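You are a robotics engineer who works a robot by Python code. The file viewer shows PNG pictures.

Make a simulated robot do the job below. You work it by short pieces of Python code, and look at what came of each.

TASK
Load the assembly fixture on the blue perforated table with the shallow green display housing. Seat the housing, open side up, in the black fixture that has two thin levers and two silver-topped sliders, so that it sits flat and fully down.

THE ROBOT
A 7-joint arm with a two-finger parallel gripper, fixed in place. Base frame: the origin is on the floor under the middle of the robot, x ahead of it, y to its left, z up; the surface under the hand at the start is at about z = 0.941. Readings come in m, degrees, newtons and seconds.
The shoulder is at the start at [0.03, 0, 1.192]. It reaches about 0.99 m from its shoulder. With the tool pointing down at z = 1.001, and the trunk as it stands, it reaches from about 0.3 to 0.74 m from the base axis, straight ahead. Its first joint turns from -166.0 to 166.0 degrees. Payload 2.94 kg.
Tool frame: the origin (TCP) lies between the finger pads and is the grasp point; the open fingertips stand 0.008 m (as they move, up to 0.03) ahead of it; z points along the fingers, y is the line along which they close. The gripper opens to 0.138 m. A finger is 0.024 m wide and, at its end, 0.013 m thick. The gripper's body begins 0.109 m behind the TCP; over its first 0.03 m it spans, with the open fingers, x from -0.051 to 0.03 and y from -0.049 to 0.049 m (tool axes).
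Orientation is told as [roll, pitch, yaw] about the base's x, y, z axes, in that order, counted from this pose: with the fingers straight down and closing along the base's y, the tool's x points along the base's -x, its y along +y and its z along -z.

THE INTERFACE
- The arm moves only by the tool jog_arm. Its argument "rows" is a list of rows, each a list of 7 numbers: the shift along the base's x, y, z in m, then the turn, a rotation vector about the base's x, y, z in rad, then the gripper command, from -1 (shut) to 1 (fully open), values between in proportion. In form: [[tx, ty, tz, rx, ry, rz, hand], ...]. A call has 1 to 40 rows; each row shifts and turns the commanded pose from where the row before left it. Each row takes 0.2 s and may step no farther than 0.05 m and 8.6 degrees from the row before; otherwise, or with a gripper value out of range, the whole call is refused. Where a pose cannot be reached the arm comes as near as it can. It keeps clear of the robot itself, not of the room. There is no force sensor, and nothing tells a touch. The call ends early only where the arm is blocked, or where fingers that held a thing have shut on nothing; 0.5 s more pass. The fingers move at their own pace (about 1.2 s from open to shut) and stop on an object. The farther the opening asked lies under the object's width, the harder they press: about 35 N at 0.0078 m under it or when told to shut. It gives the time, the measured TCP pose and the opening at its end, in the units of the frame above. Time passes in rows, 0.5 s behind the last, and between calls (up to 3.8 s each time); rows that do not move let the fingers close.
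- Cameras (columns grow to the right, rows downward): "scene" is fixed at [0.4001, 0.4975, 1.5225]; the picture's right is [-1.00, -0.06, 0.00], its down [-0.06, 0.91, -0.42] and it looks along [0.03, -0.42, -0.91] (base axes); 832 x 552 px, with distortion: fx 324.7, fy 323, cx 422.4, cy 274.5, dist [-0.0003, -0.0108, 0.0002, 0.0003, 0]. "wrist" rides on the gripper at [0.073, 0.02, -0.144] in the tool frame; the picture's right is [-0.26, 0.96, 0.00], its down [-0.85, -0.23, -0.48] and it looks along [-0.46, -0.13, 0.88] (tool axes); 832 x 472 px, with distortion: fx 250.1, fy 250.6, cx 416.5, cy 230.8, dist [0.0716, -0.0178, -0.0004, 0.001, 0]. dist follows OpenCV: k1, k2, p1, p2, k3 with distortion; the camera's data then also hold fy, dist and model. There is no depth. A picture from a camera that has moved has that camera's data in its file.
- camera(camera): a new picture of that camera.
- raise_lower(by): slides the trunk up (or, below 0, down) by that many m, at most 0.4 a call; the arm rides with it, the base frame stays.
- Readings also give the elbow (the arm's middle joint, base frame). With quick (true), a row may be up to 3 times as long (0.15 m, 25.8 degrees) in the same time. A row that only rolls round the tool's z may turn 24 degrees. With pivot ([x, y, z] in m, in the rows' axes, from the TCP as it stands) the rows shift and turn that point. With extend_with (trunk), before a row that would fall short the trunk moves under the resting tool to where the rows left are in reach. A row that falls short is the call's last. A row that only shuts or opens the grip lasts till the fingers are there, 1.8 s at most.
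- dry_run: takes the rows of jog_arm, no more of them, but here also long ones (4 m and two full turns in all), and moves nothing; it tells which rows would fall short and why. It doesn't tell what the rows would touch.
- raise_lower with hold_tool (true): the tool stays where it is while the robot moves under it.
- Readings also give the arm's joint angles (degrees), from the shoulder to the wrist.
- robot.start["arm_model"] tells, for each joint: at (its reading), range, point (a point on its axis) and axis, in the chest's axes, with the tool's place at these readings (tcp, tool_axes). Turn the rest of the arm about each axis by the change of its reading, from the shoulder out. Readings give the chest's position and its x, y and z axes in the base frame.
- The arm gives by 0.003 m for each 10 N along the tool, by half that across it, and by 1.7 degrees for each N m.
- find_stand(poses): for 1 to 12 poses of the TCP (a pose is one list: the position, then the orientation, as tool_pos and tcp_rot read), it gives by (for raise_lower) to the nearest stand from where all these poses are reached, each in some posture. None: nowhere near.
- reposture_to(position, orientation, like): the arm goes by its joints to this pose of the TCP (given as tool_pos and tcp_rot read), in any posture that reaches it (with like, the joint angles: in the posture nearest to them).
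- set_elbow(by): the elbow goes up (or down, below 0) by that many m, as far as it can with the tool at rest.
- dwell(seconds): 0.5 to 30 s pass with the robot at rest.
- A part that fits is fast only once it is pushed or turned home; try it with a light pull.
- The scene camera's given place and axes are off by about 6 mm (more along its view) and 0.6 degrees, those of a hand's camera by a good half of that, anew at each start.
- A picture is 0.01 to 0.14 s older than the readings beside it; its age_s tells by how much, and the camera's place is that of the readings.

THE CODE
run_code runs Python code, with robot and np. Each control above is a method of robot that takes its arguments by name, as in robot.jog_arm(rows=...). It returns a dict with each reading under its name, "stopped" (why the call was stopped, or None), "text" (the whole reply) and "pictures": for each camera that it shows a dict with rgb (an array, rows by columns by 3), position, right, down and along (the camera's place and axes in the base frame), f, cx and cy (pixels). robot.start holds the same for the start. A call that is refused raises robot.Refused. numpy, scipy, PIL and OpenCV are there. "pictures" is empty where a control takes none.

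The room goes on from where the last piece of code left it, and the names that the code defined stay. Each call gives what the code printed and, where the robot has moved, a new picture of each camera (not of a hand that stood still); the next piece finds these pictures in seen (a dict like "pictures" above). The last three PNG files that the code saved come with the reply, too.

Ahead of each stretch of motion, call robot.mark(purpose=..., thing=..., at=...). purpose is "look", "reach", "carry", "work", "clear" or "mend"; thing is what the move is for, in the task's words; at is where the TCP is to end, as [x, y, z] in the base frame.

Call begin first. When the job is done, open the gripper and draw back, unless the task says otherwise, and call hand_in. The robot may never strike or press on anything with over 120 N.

Request:
begin()

```text
The code runs in /workdir/runs/start0.
clock: 0.0
tool_pos: [0.2218, 0.3712, 1.1767]
tcp_rot: [-0.1, 0.0, 0.1]
opening: 0.1377
joint angles: [-53.1, 7.3, 10.6, 104.1, -1.4, 68.7, 64.0]
elbow: [0.0724, 0.0669, 1.5418]
trunk travel left (down, up): [-0.412, 0.042]
chest position: [-0.0012, 0.0011, 1.1915]
chest axes: [[1.0, 0.0004, 0.0], [-0.0004, 1.0, 0.0], [0.0, 0.0, 1.0]]
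at 0 s; pictures: scene, wrist
```

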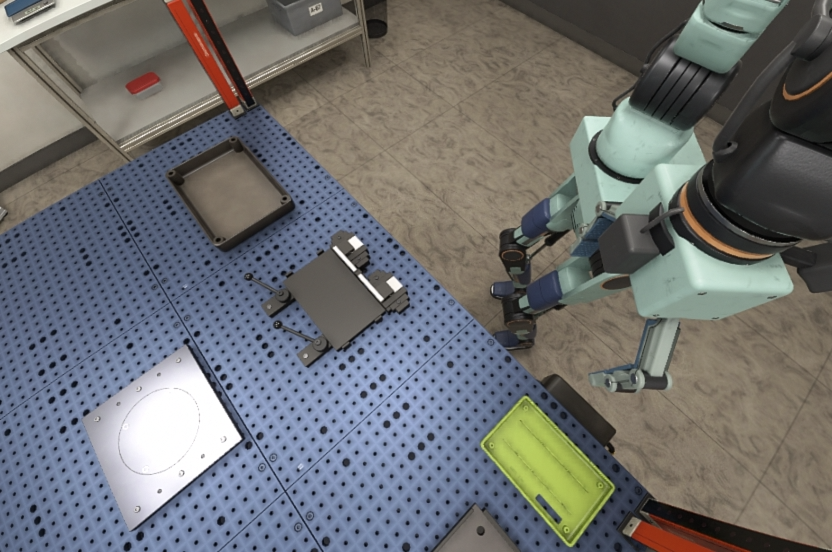

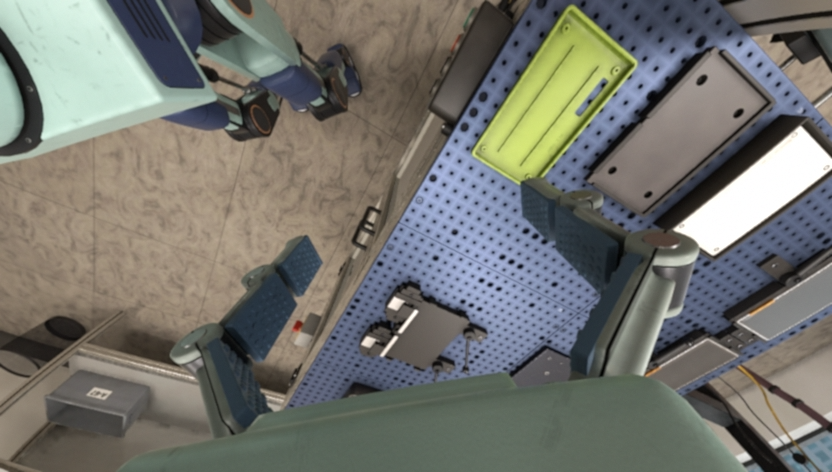

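```python
import cv2, os
from PIL import Image
S=robot.start
print(S.keys())
print(S['text'])
for k,p in S['pictures'].items():
    print(k,{a:(b if a!='rgb' else b.shape) for a,b in p.items()})
print(S['arm_model'])
def crop(p,x0,y0,x1,y1,s,name,grid=True):
    im=p['rgb'] if isinstance(p,dict) else p
    c=cv2.resize(np.ascontiguousarray(im[y0:y1,x0:x1]),None,fx=s,fy=s,interpolation=cv2.INTER_CUBIC)
    if grid:
        st=10 if s>=5 else 20
        for x in range((x0//st+1)*st,x1,st):
            X=int((x-x0+0.5)*s); cv2.line(c,(X,0),(X,8),(255,255,0),1)
            if x%(2*st)==0: cv2.putText(c,str(x),(X-12,20),0,0.4,(255,255,0),1)
        for y in range((y0//st+1)*st,y1,st):
            Y=int((y-y0+0.5)*s); cv2.line(c,(0,Y),(8,Y),(255,255,0),1)
            if y%(2*st)==0: cv2.putText(c,str(y),(10,Y+4),0,0.4,(255,255,0),1)
    Image.fromarray(c).save(name)
sc=S['pictures']['scene']; wr=S['pictures']['wrist']
crop(sc,230,215,430,380,6,'a.png')
crop(sc,460,380,640,552,6,'b.png')
crop(wr,340,265,510,395,7,'c.png')
```

```text
dict_keys(['stopped', 'text', 'clock', 'tool_pos', 'tcp_rot', 'opening', 'joint angles', 'elbow', 'trunk travel left (down, up)', 'chest position', 'chest axes', 'pictures', 'arm_model'])
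clock: 0.0
tool_pos: [0.2218, 0.3712, 1.1767]
tcp_rot: [-0.1, 0.0, 0.1]
opening: 0.1377
joint angles: [-53.1, 7.3, 10.6, 104.1, -1.4, 68.7, 64.0]
elbow: [0.0724, 0.0669, 1.5418]
trunk travel left (down, up): [-0.412, 0.042]
chest position: [-0.0012, 0.0011, 1.1915]
chest axes: [[1.0, 0.0004, 0.0], [-0.0004, 1.0, 0.0], [0.0, 0.0, 1.0]]
scene {'position': array([0.4001, 0.4975, 1.5225]), 'right': array([-0.998 , -0.0639,  0.    ]), 'down': array([-0.058 ,  0.9058, -0.4196]), 'along': array([ 0.0268, -0.4188, -0.9077]), 'f': 324.7, 'cx': 422.4, 'cy': 274.5, 'fy': 323.0, 'dist': array([-0.0003, -0.0108,  0.0002,  0.0003,  0.    ]), 'model': 'radial', 'age_s': 0.05, 'rgb': (552, 832, 3)}
wrist {'position': array([0.1478, 0.3901, 1.3216]), 'right': array([ 0.2607,  0.9654, -0.    ]), 'down': array([ 0.8494, -0.2293,  0.4753]), 'along': array([ 0.4589, -0.1239, -0.8798]), 'f': 250.1, 'cx': 416.5, 'cy': 230.8, 'fy': 250.6, 'dist': array([ 0.0716, -0.0178, -0.0004,  0.001 ,  0.    ]), 'model': 'radial', 'age_s': 0.044, 'rgb': (472, 832, 3)}
{'at': [-53.06, 7.33, 10.57, 104.11, -1.44, 68.69, 64.03], 'range': [[-164.0, 164.0], [-84.0, 118.0], [-147.0, 147.0], [2.0, 147.0], [-164.0, 164.0], [-115.0, 115.0], [-172.0, 172.0]], 'point': [[0.03, 0.0, -0.14], [0.03, 0.0, 0.0], [0.0383, 0.011, 0.1071], [0.0726, 0.0671, 0.3528], [0.1245, 0.1718, 0.3439], [0.2214, 0.3712, 0.2574], [0.2214, 0.3712, 0.1874]], 'axis': [[0.0, 0.0, -1.0], [-0.7993, 0.601, 0.0], [0.0767, 0.102, 0.9918], [-0.895, 0.4454, 0.0234], [0.4074, 0.8378, -0.3634], [-0.8993, 0.4373, 0.0], [0.0, -0.0001, -1.0]], 'slides': [False, False, False, False, False, False, False], 'tcp': [0.2214, 0.3712, -0.0146], 'tool_axes': [[-1.0, -0.0007, 0.0], [-0.0007, 1.0, -0.0001], [0.0, -0.0001, -1.0]]}
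at 0 s; pictures: a.png, b.png, c.png
```

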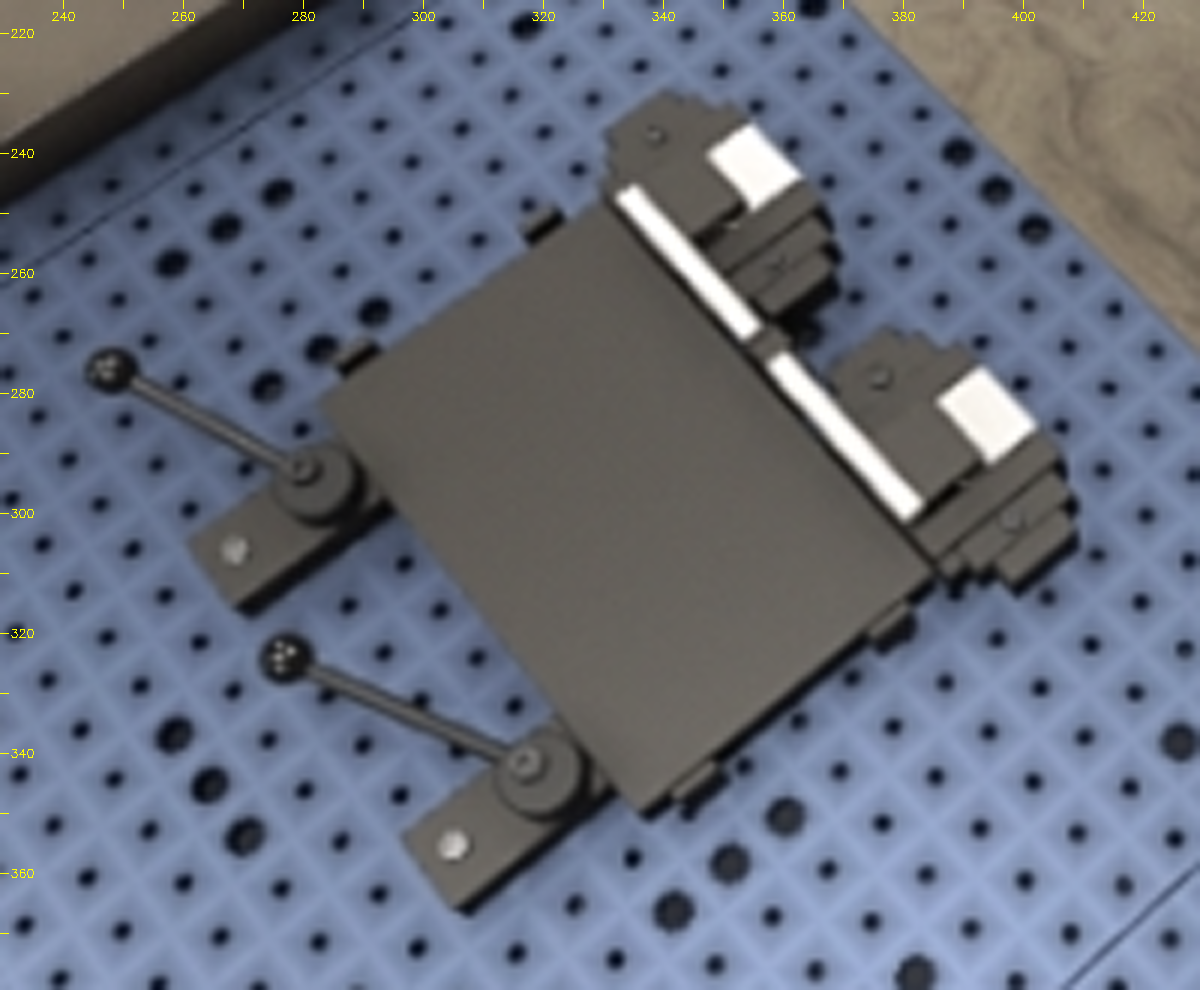

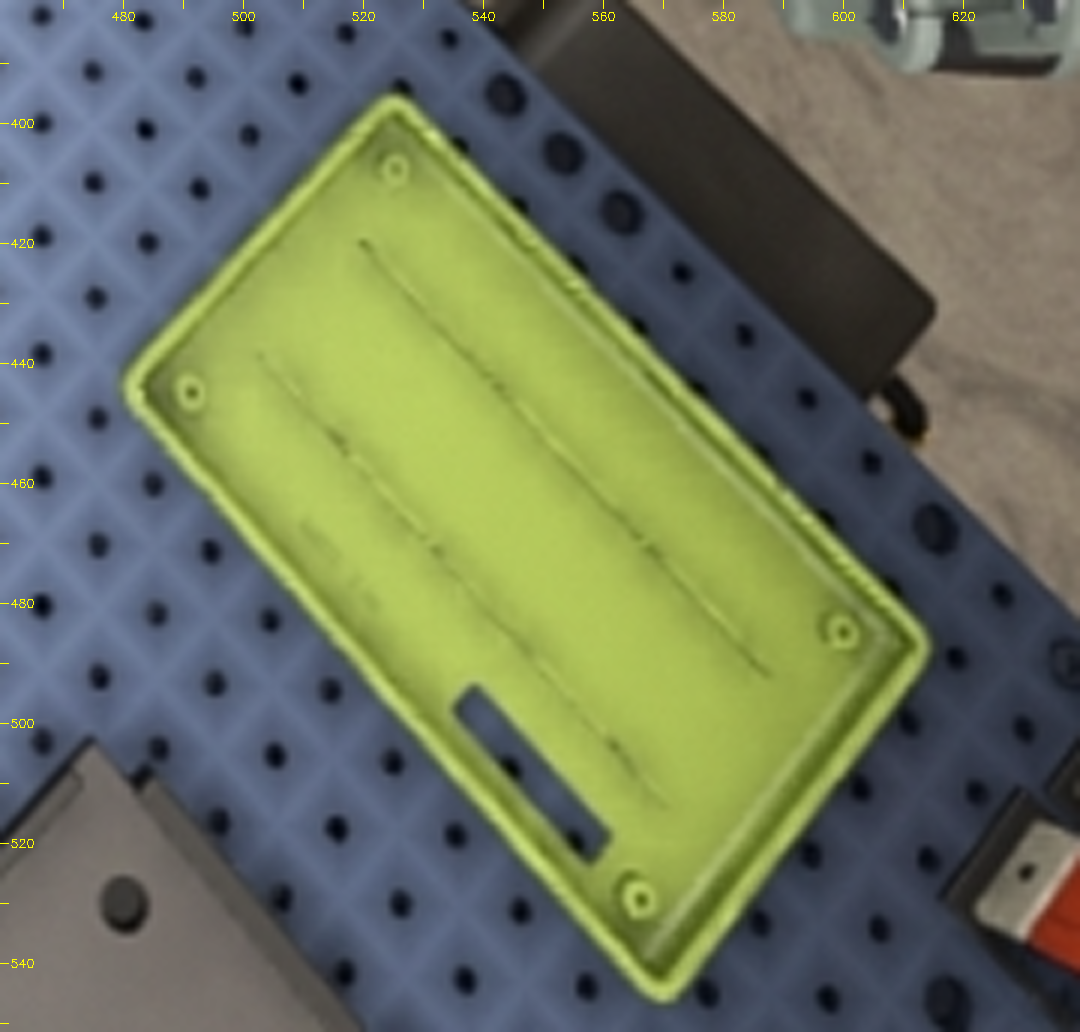

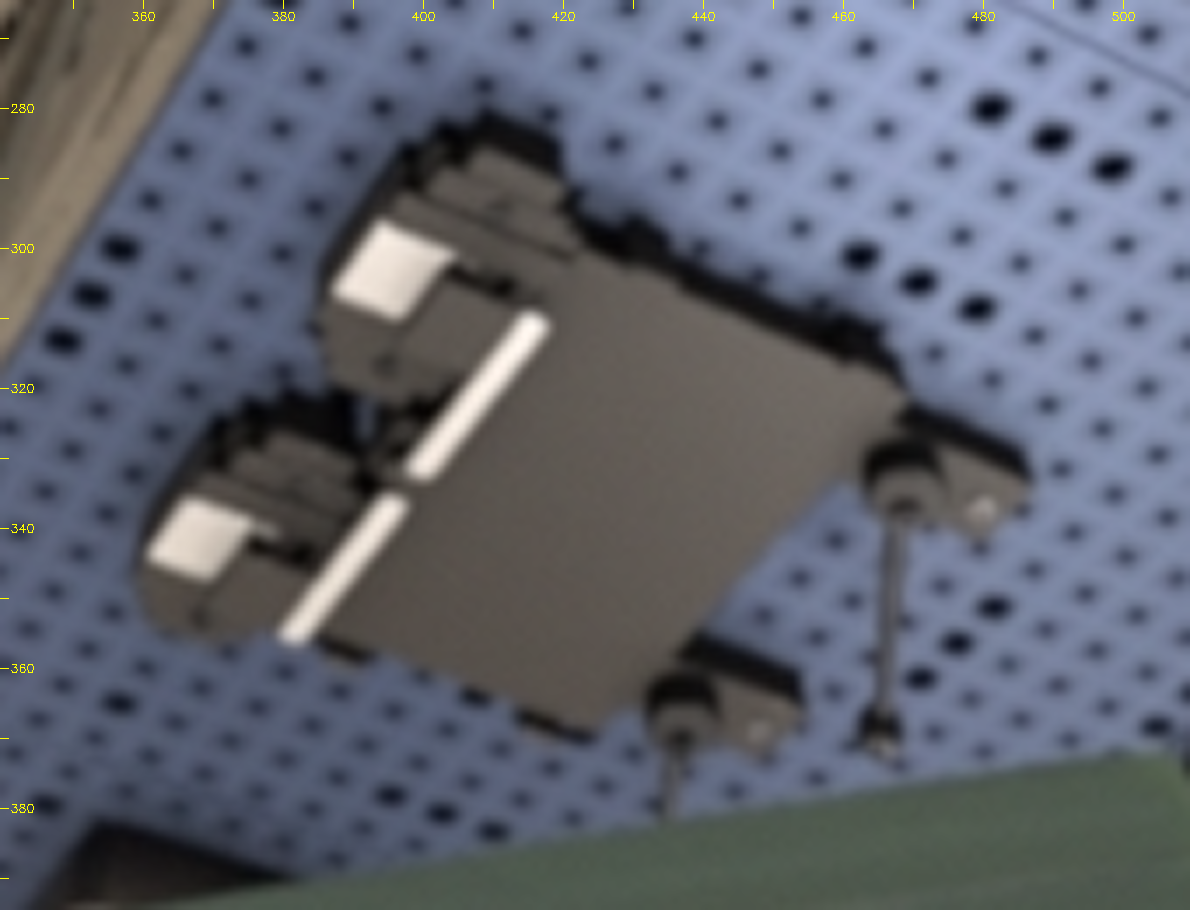

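```python
def K(p): return np.array([[p['f'],0,p['cx']],[0,p['fy'],p['cy']],[0,0,1.]])
def Rm(p):
    R=np.stack([p['right'],p['down'],p['along']],1)
    u,s,vt=np.linalg.svd(R); return u@vt
def ray(p,uv):
    n=cv2.undistortPoints(np.array(uv,float).reshape(-1,1,2),K(p),np.array(p['dist'])).reshape(-1,2)
    d=np.c_[n,np.ones(len(n))]@Rm(p).T
    return d/np.linalg.norm(d,axis=1,keepdims=True)
def onz(p,uv,z):
    d=ray(p,uv); o=np.array(p['position']); return o+d*((z-o[2])/d[:,2])[:,None]
def proj(p,X):
    X=np.array(X,float).reshape(-1,3); Xc=(X-p['position'])@Rm(p)
    return cv2.projectPoints(Xc,np.zeros(3),np.zeros(3),K(p),np.array(p['dist']))[0].reshape(-1,2)
def tri(obs):
    A=np.zeros((3,3));b=np.zeros(3)
    for p,uv in obs:
        d=ray(p,uv)[0];M=np.eye(3)-np.outer(d,d);A+=M;b+=M@p['position']
    X=np.linalg.solve(A,b)
    return X,[np.round(proj(p,X)[0]-uv,1) for p,uv in obs]
def ortho(p,c,ang,w,h,z,res,name=None):
    # top view centred on c, picture right = direction ang
    a=np.radians(ang);ex=np.array([np.cos(a),np.sin(a),0]);ey=np.array([-np.sin(a),np.cos(a),0])
    nx,ny=int(w/res),int(h/res)
    u=(np.arange(nx)-nx/2)*res;v=-(np.arange(ny)-ny/2)*res
    U,V=np.meshgrid(u,v)
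    X=np.array([c[0],c[1],z])+U[...,None]*ex+V[...,None]*ey
    Xc=(X.reshape(-1,3)-p['position'])@Rm(p)
    x=Xc[:,0]/Xc[:,2];y=Xc[:,1]/Xc[:,2];r2=x*x+y*y;k1,k2,p1,p2,k3=p['dist']
    f=1+k1*r2+k2*r2*r2
    xd=x*f+2*p1*x*y+p2*(r2+2*x*x);yd=y*f+p1*(r2+2*y*y)+2*p2*x*y
    mx=(xd*p['f']+p['cx']);my=(yd*p['fy']+p['cy'])
    bad=(Xc[:,2]<=0)|(r2>4.5);mx[bad]=-10
    im=cv2.remap(np.ascontiguousarray(p['rgb']),mx.reshape(ny,nx).astype(np.float32),my.reshape(ny,nx).astype(np.float32),cv2.INTER_CUBIC)
    if name:
        o=im.copy()
        for t in range(-30,31):
            X=int(round(nx/2+t*0.01/res));Y=int(round(ny/2-t*0.01/res))
            cv2.line(o,(X,0),(X,8),(255,255,0),1);cv2.line(o,(0,Y),(8,Y),(255,255,0),1)
            if t%2==0:
                cv2.putText(o,str(t*10),(X-10,20),0,0.4,(255,255,0),1);cv2.putText(o,str(t*10),(10,Y+4),0,0.4,(255,255,0),1)
        Image.fromarray(o).save(name)
    return im
np.set_printoptions(precision=4,suppress=True,linewidth=150)
crop(wr,460,0,650,195,6,'a.png')
for n,a,b in [('bolt1',(305,355.3),(480,337.3)),('bolt2',(268.5,306.2),(448,369)),('ball',(277,324),(465.3,369)),('silver1',(393.8,283.5),(395.3,303)),('silver2',(355,242),(367.8,341.3)),
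  ('jawend',(381.5,299.5),(416.3,310)),('jawend2',(333.8,246.2),(381,355.7)),('hole',(360.5,350.5),(462.3,301.2)),('hole',(351,358.3),(470.6,305)),('hole',(341.7,366.2),(479.2,308.5))]:
    print(n,*tri([(sc,a),(wr,b)]))
```

```text
bolt1 [0.6057 0.4029 0.9662] [array([-0.1, -1.1]), array([ 0.8, -0.4])]
bolt2 [0.692  0.3185 0.9639] [array([-0. , -1.4]), array([ 1. , -0.6])]
ball [0.6531 0.3589 0.9952] [array([-0. , -1.3]), array([ 0.9, -0.6])]
silver1 [0.4681 0.2635 0.9709] [array([-0. , -0.6]), array([ 0.6, -0.3])]
silver2 [0.5534 0.1783 0.9698] [array([ 0.1, -0.9]), array([ 0.8, -0.5])]
jawend [0.4856 0.2997 0.9807] [array([-0. , -0.8]), array([ 0.7, -0.4])]
jawend2 [0.59   0.1959 0.9799] [array([ 0.1, -0.9]), array([ 0.8, -0.5])]
hole [0.5163 0.3856 0.9502] [array([-0.1, -1.1]), array([ 0.8, -0.5])]
hole [0.531  0.3998 0.9493] [array([-0.1, -1.2]), array([ 0.9, -0.5])]
hole [0.5449 0.4145 0.9491] [array([-0.1, -1. ]), array([ 0.7, -0.4])]
at 0 s; pictures: a.png
```

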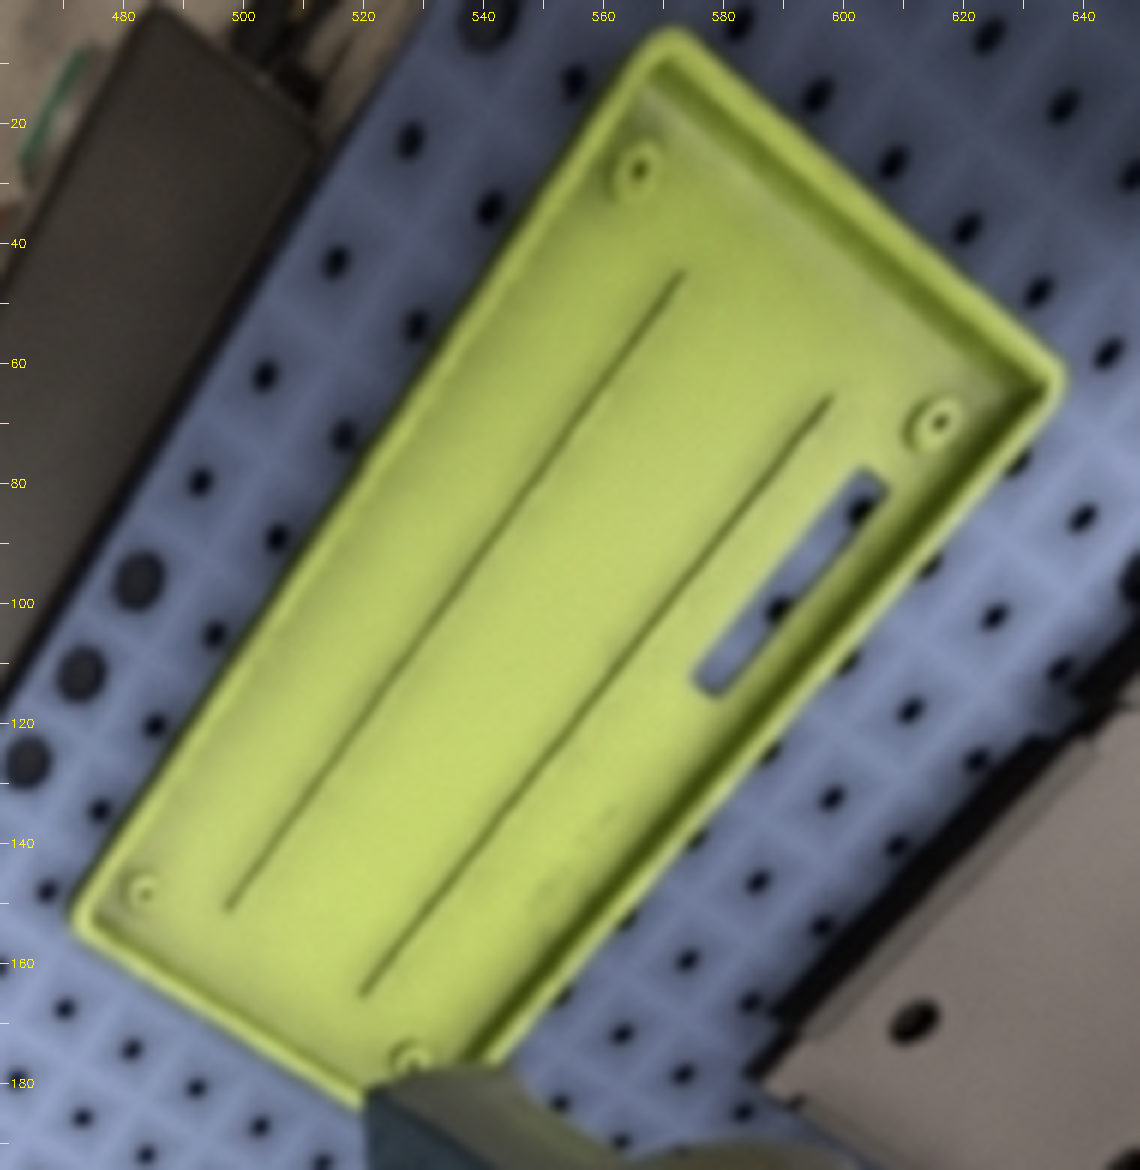

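```python
for n,a,b in [('boss',(525.2,407.7),(483.6,148.4)),('boss',(599.8,484.8),(565.9,27.9)),('boss',(566,529.3),(616,69.9)),('boss',(491.3,444.8),(528.3,176.5)),
 ('c',(525,395.3),(471.2,152.5)),('c',(614.5,487.3),(571.7,3.8)),('c',(570,546.4),(637,62.5)),('h',(543.7,395),(464,126.5)),('h',(553.3,405),(472.8,111.8)),('h',(563,415),(482.5,96.2))]:
    print(n,*tri([(sc,a),(wr,b)]))
ortho(sc,(0.45,0.45),-45,0.9,0.6,0.945,0.0007,'a.png');
ortho(wr,(0.45,0.45),-45,0.9,0.6,0.945,0.0007,'b.png');
ortho(sc,(0.58,0.30),-45,0.28,0.28,0.96,0.00028,'c.png');
```

```text
boss [0.2365 0.463  0.9573] [array([-0.1, -0.2]), array([ 0.2, -0.2])]
boss [0.1344 0.5636 0.9609] [array([0.1, 0.1]), array([-0.1,  0.2])]
boss [0.1905 0.6206 0.9607] [array([-0.2, -0.2]), array([ 0.3, -0.2])]
boss [0.2927 0.5197 0.9588] [array([-0.2, -0.4]), array([ 0.4, -0.3])]
c [0.2365 0.4448 0.9612] [array([0., 0.]), array([-0.,  0.])]
c [0.1164 0.5651 0.9677] [array([0.3, 0.3]), array([-0.4,  0.5])]
c [0.189  0.6387 0.9658] [array([-0.2, -0.3]), array([ 0.4, -0.3])]
h [0.2027 0.4417 0.9517] [array([0.1, 0.2]), array([-0.2,  0.2])]
h [0.1884 0.456  0.9512] [array([0., 0.]), array([-0.,  0.])]
h [0.1742 0.4704 0.9512] [array([0.1, 0.1]), array([-0.1,  0.1])]
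at 0 s; pictures: a.png, b.png, c.png
```

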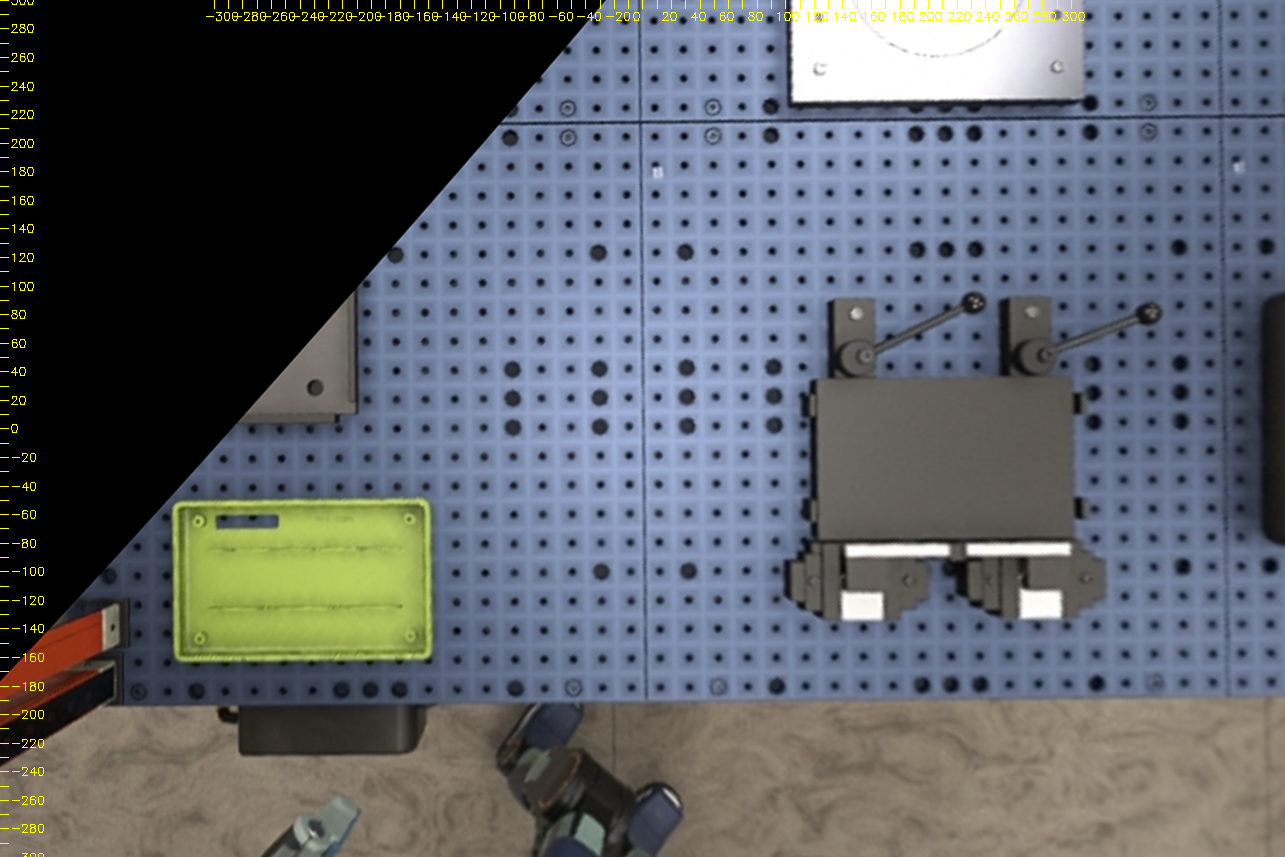

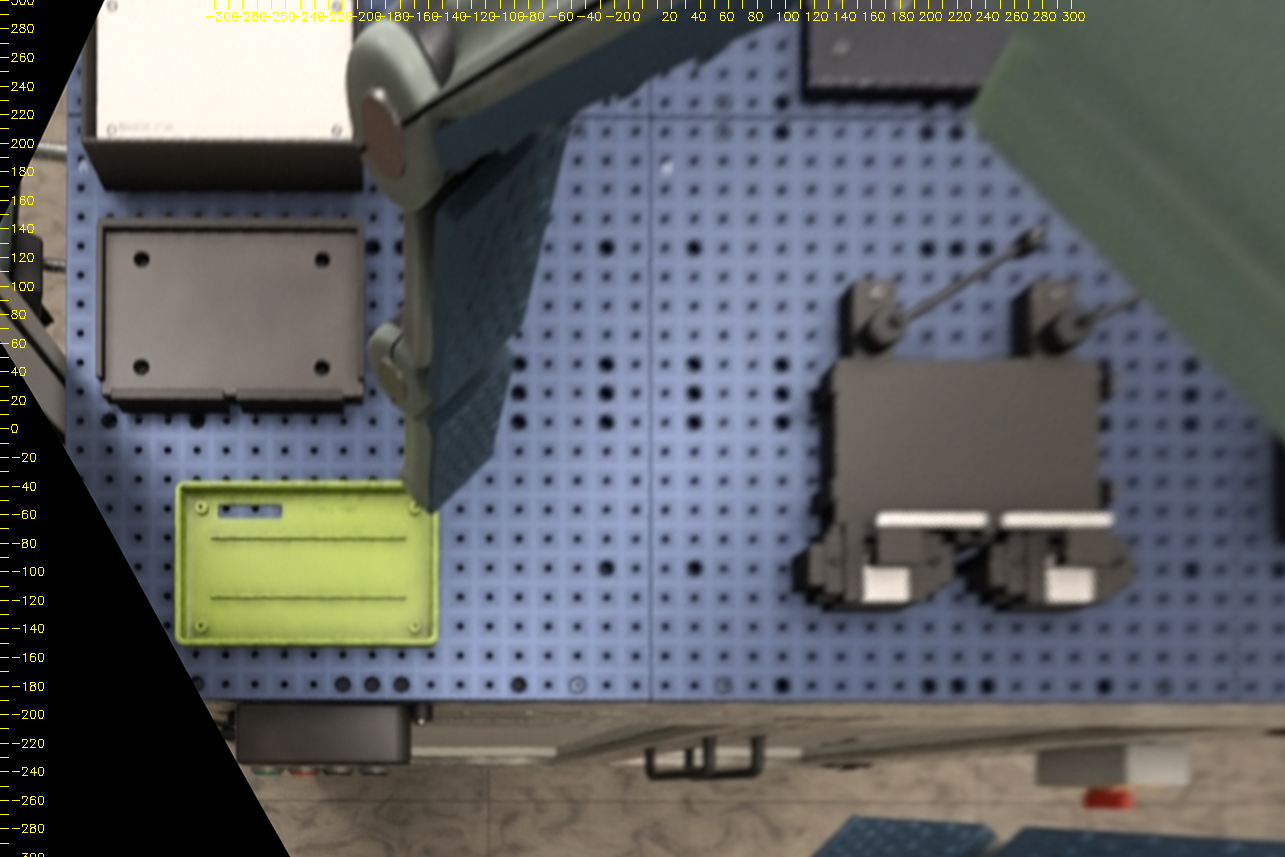

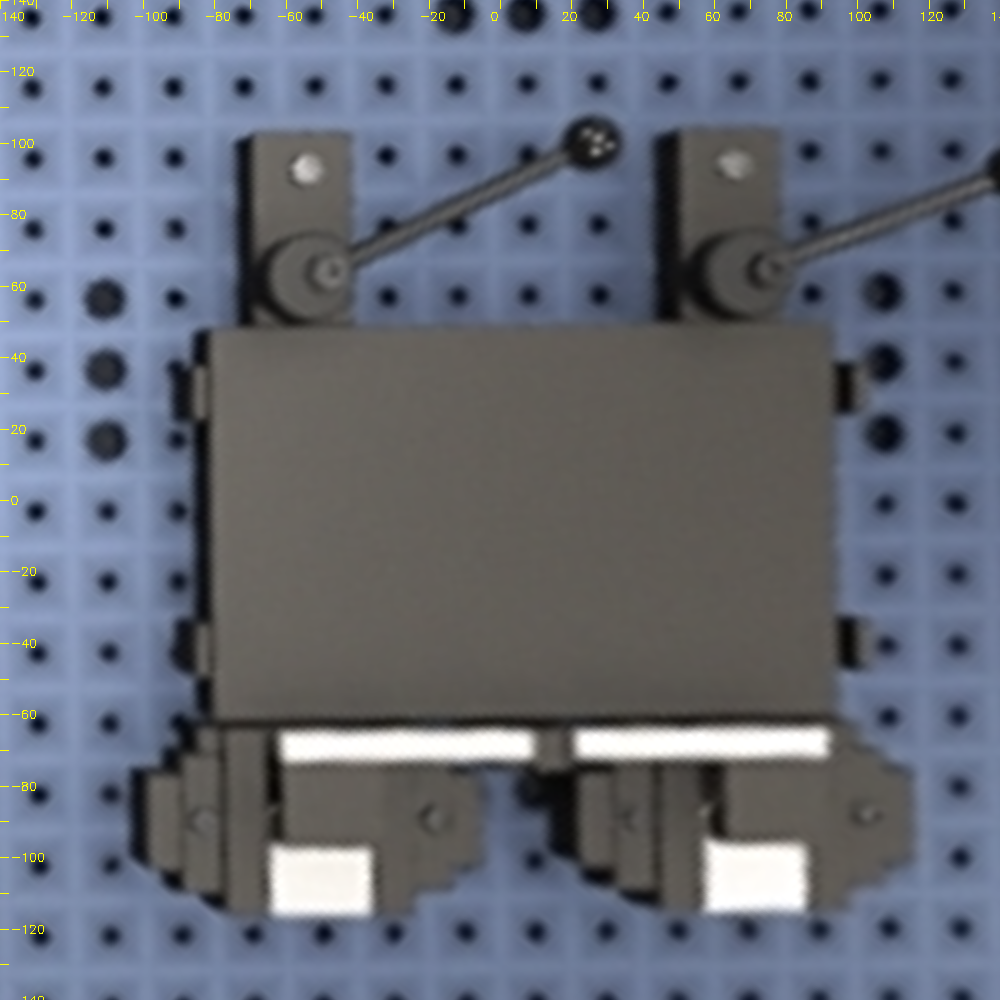

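```python
from scipy.spatial.transform import Rotation as Rot
from scipy.optimize import least_squares
from scipy import ndimage as ndi
def holes(p,c,ang,w,h,z,res=0.0005):
    im=ortho(p,c,ang,w,h,z,res).astype(np.float32)
    g=im[...,2]
    bg=cv2.medianBlur(im.astype(np.uint8),int(0.018/res)|1).astype(np.float32)
    blue=(bg[...,2]>bg[...,0]*1.18)&(bg[...,2]>70)&(bg[...,2]>bg[...,1]*1.1)
    d=ndi.gaussian_filter(1-g/np.maximum(bg[...,2],1),0.0012/res)
    mx=(d==ndi.maximum_filter(d,int(0.012/res)))&(d>0.3)&blue
    out=[];r=int(0.0075/res)
    yy,xx=np.mgrid[-r:r+1,-r:r+1];rr=np.hypot(xx,yy)
    a=np.radians(ang);ex=np.array([np.cos(a),np.sin(a),0]);ey=np.array([-np.sin(a),np.cos(a),0])
    ny,nx=g.shape
    for y,x in zip(*np.nonzero(mx)):
        if y<r or x<r or y>=ny-r or x>=nx-r: continue
        pa=im[y-r:y+r+1,x-r:x+r+1];ring=(rr>r*0.85)&(rr<=r*1.1)
        q=pa[ring]
        if np.mean((q[:,2]>q[:,0]*1.15)&(q[:,2]>0.72*bg[y,x,2]))<0.98: continue
        dd=d[y-r:y+r+1,x-r:x+r+1];wgt=np.clip(dd-0.45*d[y,x],0,None)*(rr<r)
        cx=x+(wgt*xx).sum()/wgt.sum();cy=y+(wgt*yy).sum()/wgt.sum()
        out.append(np.array([c[0],c[1],z])+(cx-nx/2)*res*ex-(cy-ny/2)*res*ey)
    return np.array(out)
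# table frame: origin at the big hole (0.5163,0.3856), u along -45deg, v along 45deg
def Tframe(o,ang):
    T=np.eye(4);T[:3,:3]=Rot.from_euler('z',ang,degrees=True).as_matrix();T[:3,3]=o;return T
def camT(p):
    T=np.eye(4);T[:3,:3]=Rm(p);T[:3,3]=p['position'];return T
def withT(p,T):
    q=dict(p);q['position']=T[:3,3].copy();q['right'],q['down'],q['along']=T[:3,0].copy(),T[:3,1].copy(),T[:3,2].copy();return q
def dT(x):
    T=np.eye(4);T[:3,:3]=Rot.from_rotvec(x[3:6]).as_matrix();T[:3,3]=x[:3];return T
def gridfit(q,c=(-0.05,0.05),w=1.0,h=0.5,start=None,verbose=True):
    # q: camera in the table frame (first guess). returns refined camera, correspondences
    H=holes(q,c,0,w,h,0);uv=proj(q,H)
    hh,ww=q['rgb'].shape[:2]
    ok=(uv[:,0]>6)&(uv[:,0]<ww-6)&(uv[:,1]>6)&(uv[:,1]<hh-6);uv=uv[ok];H=H[ok]
    if start is None: start=np.median(H[:,:2],0)
    for rad,tol in [(0.1,0.008),(0.15,0.006),(0.25,0.004),(0.5,0.003),(2,0.002),(2,0.0012)]:
        P=onz(q,uv,0);G=np.round(P/0.02)*0.02
        m=(np.linalg.norm(P[:,:2]-start,axis=1)<rad)&(np.linalg.norm(P-G,axis=1)<tol)
        if m.sum()<8: continue
        T0=camT(q)
        r=least_squares(lambda x:np.r_[(proj(withT(q,T0@dT(x)),G[m])-uv[m]).ravel(),x[:3]/0.02,x[3:]/0.04],np.zeros(6),loss='soft_l1',f_scale=0.3,x_scale=0.001)
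        q=withT(q,T0@dT(r.x))
    e=proj(q,G[m])-uv[m]
    if verbose: print('n',m.sum(),'of',len(m),'rms',np.sqrt((e**2).mean()))
    return q,G[m],uv[m]
T0=Tframe([0.5163,0.3856,0.950],-44.8)
scT,Gs,us=gridfit(withT(sc,np.linalg.inv(T0)@camT(sc)),start=(0,0))
wrT,Gw,uw=gridfit(withT(wr,np.linalg.inv(T0)@camT(wr)),start=(-0.05,0))
for p,q in[(sc,scT),(wr,wrT)]:
    T=camT(p)@np.linalg.inv(camT(q));print(T[:3,3],Rot.from_matrix(T[:3,:3]).as_euler('xyz',degrees=True),q['position'])
for n,a,b in [('boss',(525.2,407.7),(483.6,148.4)),('boss',(599.8,484.8),(565.9,27.9)),('boss',(566,529.3),(616,69.9)),('boss',(491.3,444.8),(528.3,176.5)),
 ('bolt1',(305,355.3),(480,337.3)),('bolt2',(268.5,306.2),(448,369)),('ball',(277,324),(465.3,369)),('silver1',(393.8,283.5),(395.3,303)),('silver2',(355,242),(367.8,341.3)),
  ('jawend',(381.5,299.5),(416.3,310)),('jawend2',(333.8,246.2),(381,355.7)),('hole',(360.5,350.5),(462.3,301.2))]:
    print(n,*tri([(scT,a),(wrT,b)]))
ortho(scT,(-0.33,-0.10),0,0.22,0.15,0.015,0.0002,'a.png');
ortho(wrT,(-0.33,-0.10),0,0.22,0.15,0.015,0.0002,'b.png');
ortho(wrT,(0.11,-0.02),0,0.26,0.26,0.012,0.00026,'c.png');
```

```text
n 554 of 558 rms 0.07257043851249725
n 284 of 284 rms 0.08136875557901282
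[0.515  0.3886 0.9539] [ -0.1862  -0.1129 -44.4721] [-0.1571 -0.0046  0.5689]
[0.5135 0.3843 0.9535] [ -0.2951   0.0588 -45.1211] [-0.2625 -0.2569  0.3665]
boss [-0.2509 -0.1415  0.0049] [array([0., 0.]), array([-0.,  0.])]
boss [-0.3946 -0.1421  0.0061] [array([0.1, 0.1]), array([-0.1,  0.1])]
boss [-0.3951 -0.062   0.0058] [array([0.1, 0.1]), array([-0.1,  0.1])]
boss [-0.251  -0.0619  0.006 ] [array([0.1, 0.1]), array([-0.1,  0.1])]
bolt1 [0.0511 0.0742 0.0168] [array([0. , 0.3]), array([-0.2,  0.1])]
bolt2 [0.1693 0.0745 0.0161] [array([0. , 0.1]), array([-0.,  0.])]
ball [0.1146 0.076  0.0462] [array([0. , 0.2]), array([-0.1,  0.1])]
silver1 [ 0.051  -0.1201  0.0215] [array([0. , 0.2]), array([-0.2,  0.1])]
silver2 [ 0.1692 -0.1203  0.0218] [array([-0. ,  0.1]), array([-0.1,  0.1])]
jawend [ 0.0384 -0.0824  0.031 ] [array([0. , 0.1]), array([-0.1,  0.1])]
jawend2 [ 0.1826 -0.0826  0.0318] [array([-0. ,  0.2]), array([-0.1,  0.1])]
hole [ 0.0003 -0.0003  0.0003] [array([-0., -0.]), array([ 0., -0.])]
at 0 s; pictures: a.png, b.png, c.png
```

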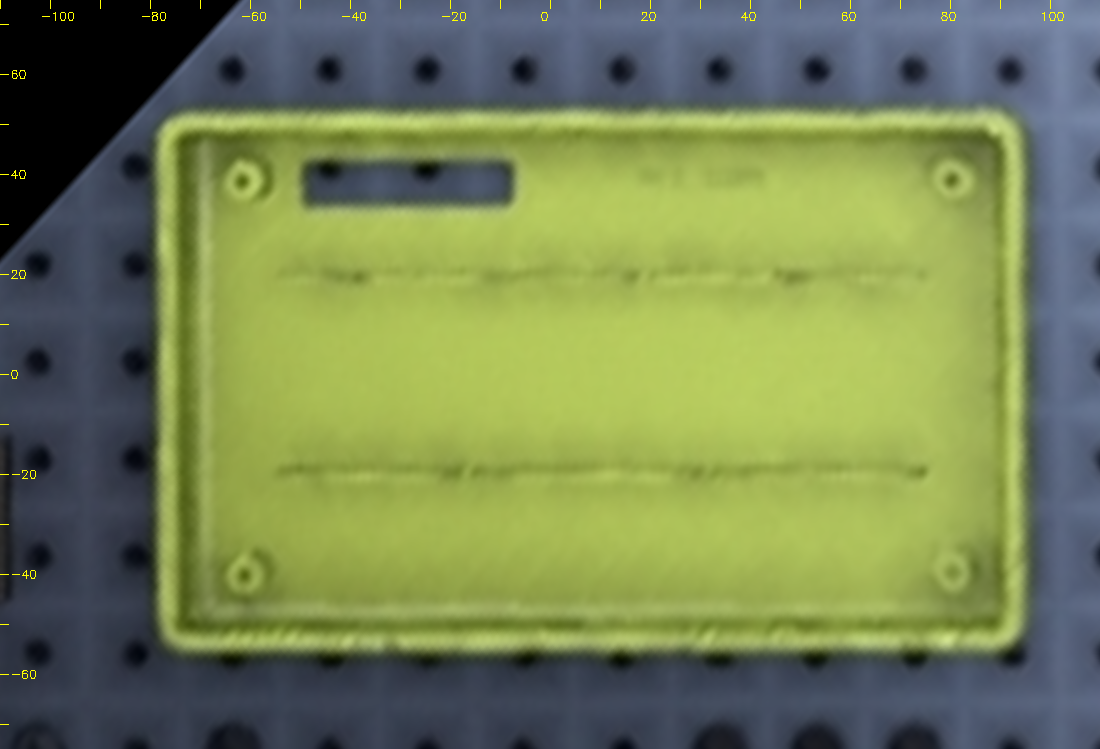

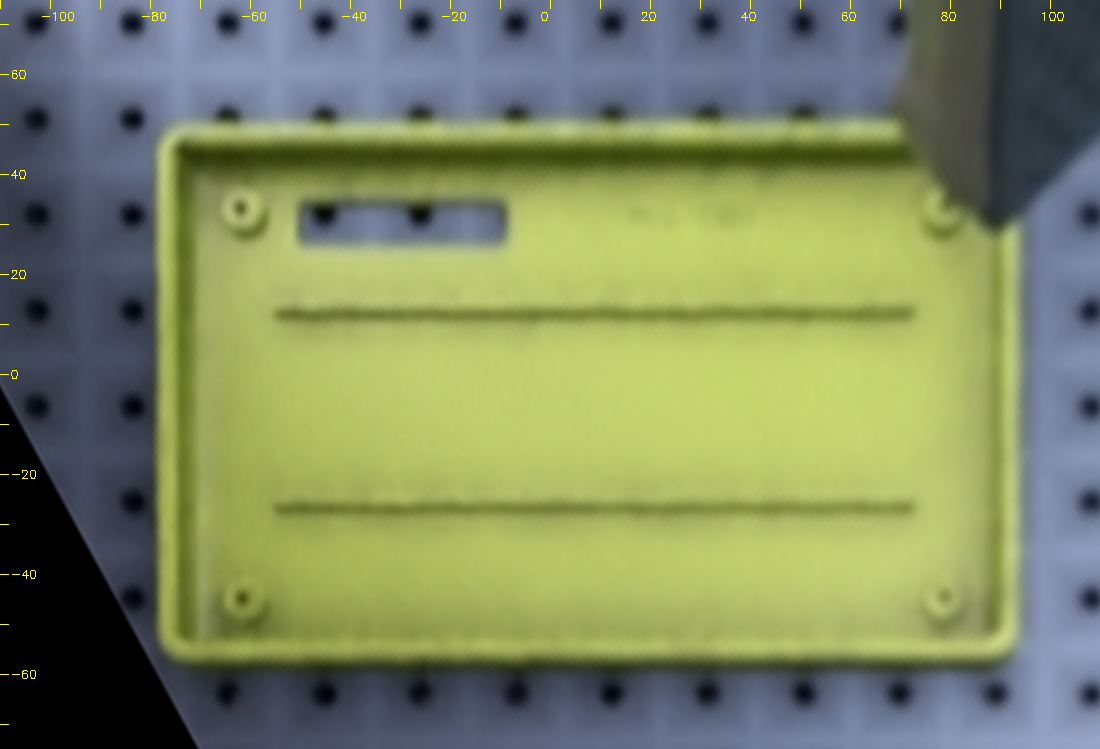

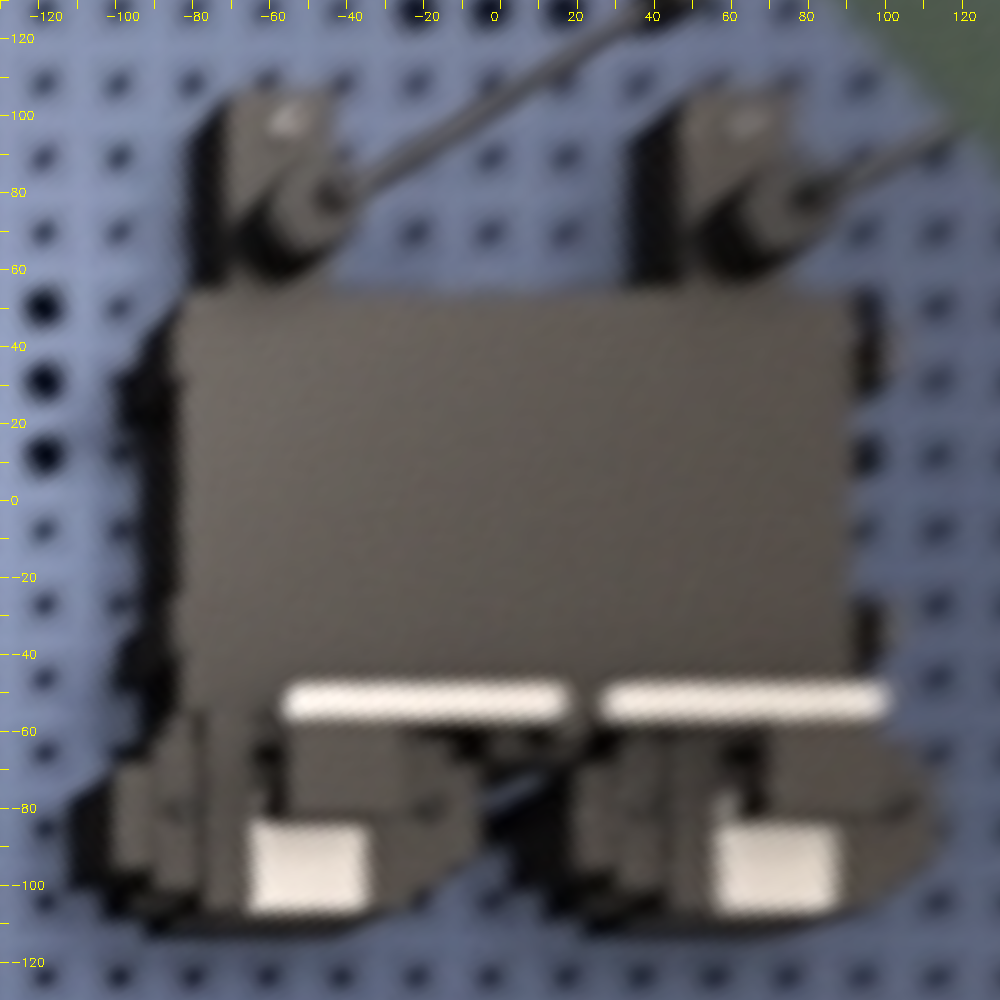

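```python
def avg(cam,n=6):
    ps=[robot.camera(camera=cam)['pictures'][cam] for i in range(n)]
    p=dict(ps[0]);p['rgbf']=np.mean([q['rgb'].astype(np.float32) for q in ps],0);p['rgb']=np.clip(p['rgbf']+0.5,0,255).astype(np.uint8);return p
sc0=avg('scene');wr0=avg('wrist')
print(np.abs(sc0['rgbf']-sc['rgb']).mean(),wr0['position'])
scT['rgb']=sc0['rgb'];wrT['rgb']=wr0['rgb']
def enh(p,lo=20,hi=150,sh=1.0):
    f=p['rgb'].astype(np.float32);f=f+sh*(f-cv2.GaussianBlur(f,(0,0),1.0))
    q=dict(p);q['rgb']=np.clip((f-lo)/(hi-lo)*255,0,255).astype(np.uint8);return q
ortho(enh(scT,0,160,0.7),(0.11,-0.08),0,0.24,0.13,0.02,0.00018,'a.png');
ortho(enh(wrT,0,160),(0.11,-0.08),0,0.24,0.13,0.02,0.00018,'b.png');
ortho(enh(scT,0,160,0.7),(0.11,0.04),0,0.24,0.13,0.02,0.00018,'c.png');
```

```text
0.6543965 [0.1478 0.3901 1.3216]
at 0 s; pictures: a.png, b.png, c.png
```

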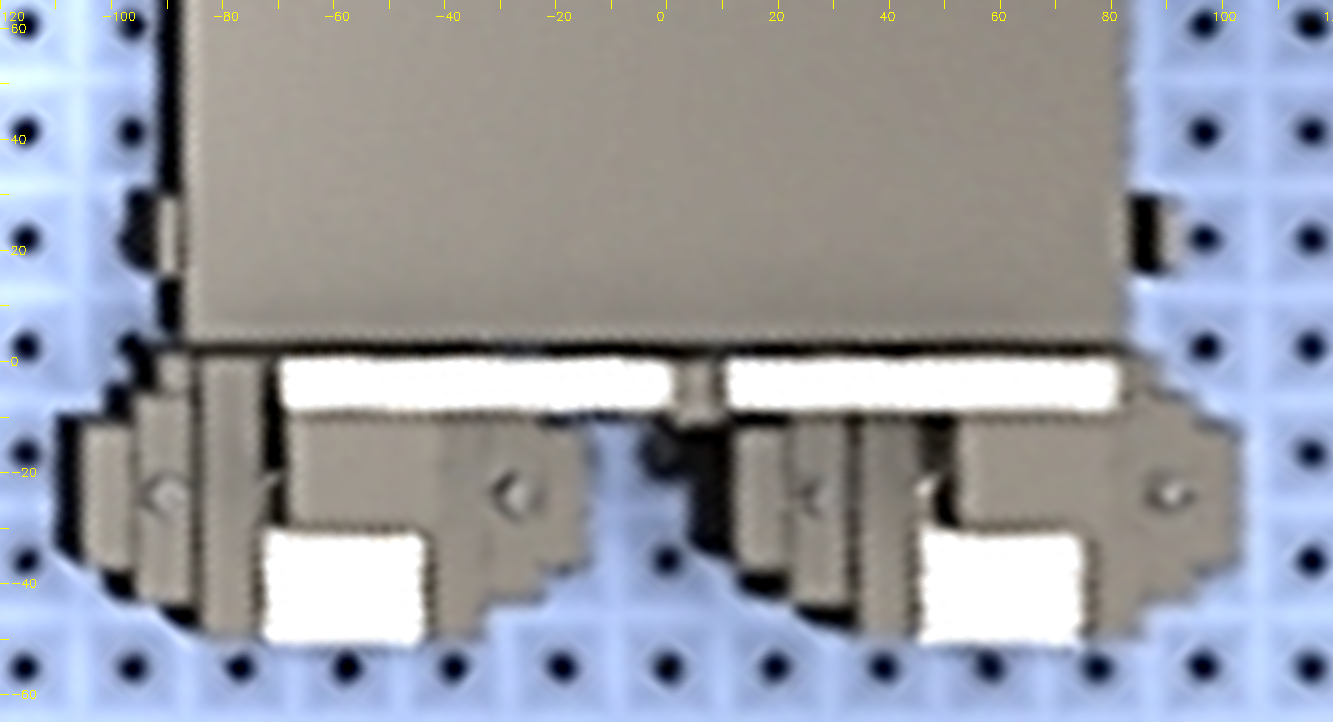

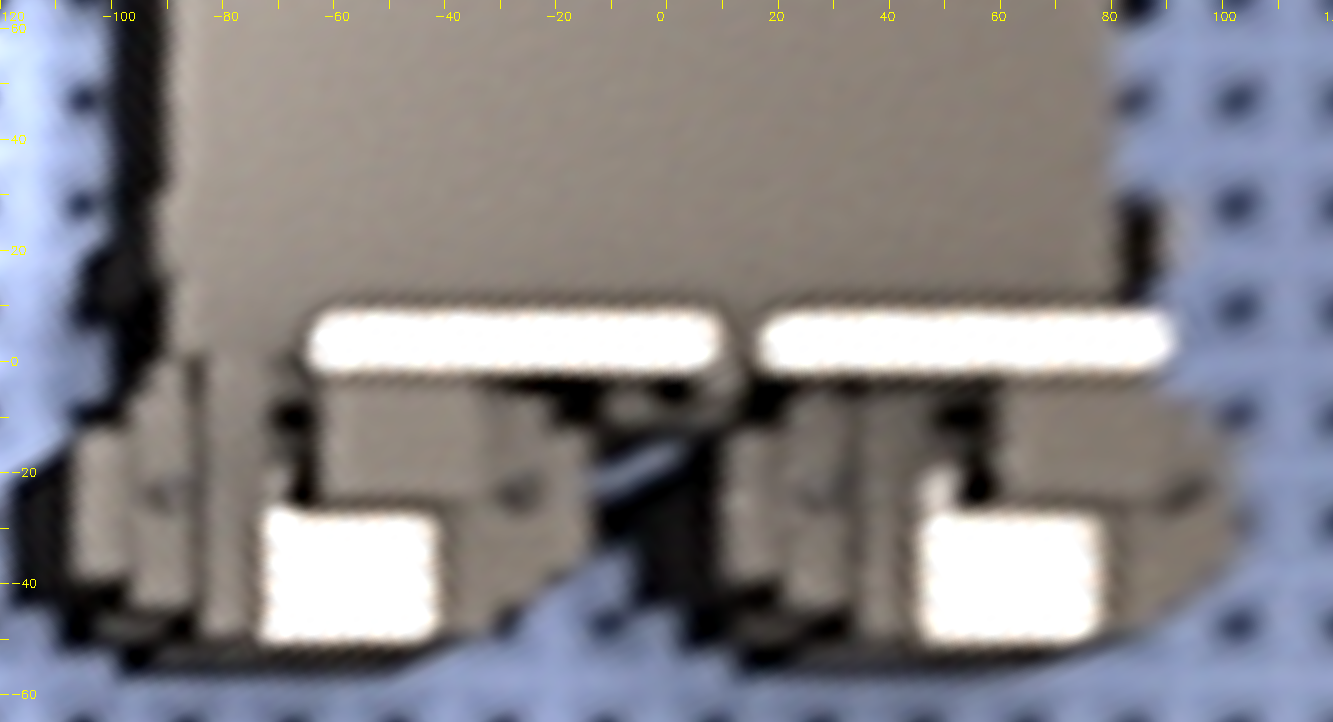

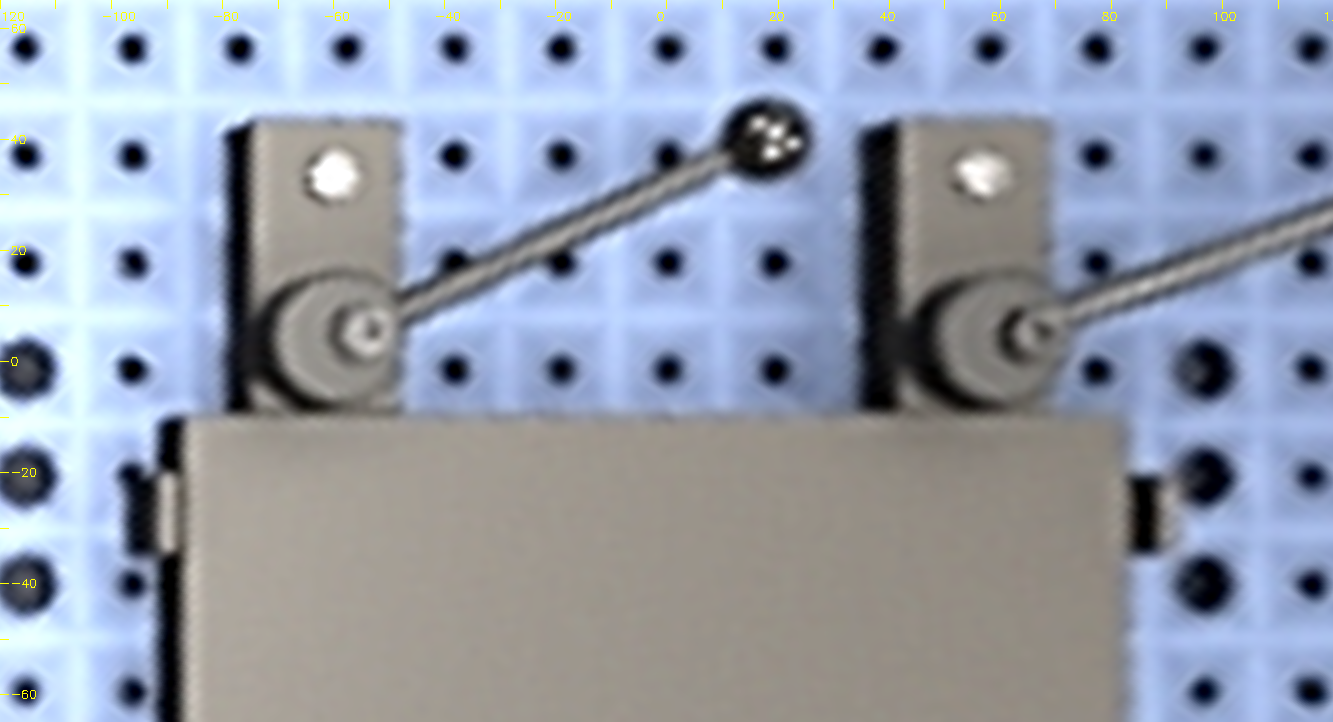

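```python
R0=np.diag([-1.,1,-1])
def toolT(r):
    T=np.eye(4);T[:3,:3]=Rot.from_euler('xyz',r['tcp_rot'],degrees=True).as_matrix()@R0;T[:3,3]=r['tool_pos'];return T
X0=np.linalg.inv(toolT(S))@camT(wr);print(X0, S['tool_pos'],S['tcp_rot'])
views=[(wr,wrT)]
def pe(A,B):
    D=np.linalg.inv(A)@B;return np.r_[D[:3,3],Rot.from_matrix(D[:3,:3]).as_rotvec()]
def calib(ss=0.01):
    def f(x):
        TT=Tframe(x[:3],x[3]);s=x[10];out=[]
        def sc_(q):
            T=camT(q).copy();T[:3,3]*=s;return T
        for p,q in views: out.append(pe(camT(p)@dT(x[4:10]),TT@sc_(q))/np.r_[[0.0003]*3,[0.001]*3])
        out.append(pe(camT(sc),TT@sc_(scT))/np.r_[0.004,0.004,0.007,[0.007]*3])
        out.append(x[4:10]/np.r_[0.0022,0.0022,0.004,[0.004]*3]);out.append([(s-1)/ss])
        return np.concatenate(out)
    r=least_squares(f,np.r_[0.514,0.385,0.953,-45,np.zeros(6),1],x_scale=0.001)
    print('x',r.x,'\nsd',np.sqrt(np.diag(np.linalg.inv(r.jac.T@r.jac))),'cost',r.cost)
    return Tframe(r.x[:3],r.x[3]),r.x
TT,cx_=calib()
def t2b(p): return (TT@np.r_[p,1])[:3]
def b2t(p): return (np.linalg.inv(TT)@np.r_[p,1])[:3]
cmd={'p':np.array(S['tool_pos'],float),'R':Rot.from_euler('xyz',[0,0,0.04],degrees=True),'g':1.0}
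def gval(o): return float(np.clip(2*o/0.138-1,-1,1))
def plan(ctrl,R,g,n,gn=None):
    # Bezier path from the commanded pose, eased in and out
    from math import comb
    P=[cmd['p']]+[np.array(c,float) for c in ctrl];m=len(P)-1
    t=np.linspace(0,1,n+1);s=t*t*(3-2*t)
    pts=sum(comb(m,i)*((1-s)**(m-i)*s**i)[:,None]*P[i] for i in range(m+1))
    rv=(R*cmd['R'].inv()).as_rotvec();gn=gn or n
    return [[*map(float,pts[i+1]-pts[i]),*map(float,rv*(s[i+1]-s[i])),float(cmd['g']+(g-cmd['g'])*min(1,(i+1)/gn))] for i in range(n)]
def go(rows):
    global last
    last=robot.jog_arm(rows=rows)
    for r in rows:
        cmd['p']=cmd['p']+r[:3];cmd['R']=Rot.from_rotvec(r[3:6])*cmd['R'];cmd['g']=r[6]
    print(last['text']);print('stopped',last['stopped'],'cmd',cmd['p'],cmd['R'].as_euler('xyz',degrees=True))
    return last
Rg=Rot.from_euler('z',cx_[3],degrees=True)
pre=t2b([-0.323,-0.050,0.075]);print(pre)
rows=plan([pre+[0,0,0.07],pre],Rg,gval(0.03),12)
print(np.abs(np.array(rows)).max(0))
print(robot.dry_run(rows=rows)['text'])
print(robot.find_stand(poses=[[*t2b([-0.323,-0.05,0.034]),0,0,-45],[*t2b([0.11,0.028,0.05]),0,0,-45],[*t2b([0.11,0.028,0.14]),0,0,-45]])['text'])
```

```text
[[-0.2624 -0.849  -0.4587  0.074 ]
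 [ 0.965  -0.2316 -0.1232  0.0188]
 [-0.0017 -0.4749  0.88   -0.1449]
 [ 0.      0.      0.      1.    ]] [0.2218, 0.3712, 1.1767] [-0.1, 0.0, 0.1]
x [  0.515    0.3874   0.9546 -44.9245   0.0007  -0.0004   0.0004  -0.0033   0.0048  -0.0011   0.9997] 
sd [0.0034 0.0023 0.0044 0.1996 0.002  0.002  0.0033 0.001  0.0018 0.003  0.0084] cost 2.2317806424344626
[0.251  0.5801 1.0296]
[0.0048 0.0341 0.0183 0.     0.     0.0972 0.8696]
every row is in reach
by: None
at 0 s; pictures: scene, wrist
```

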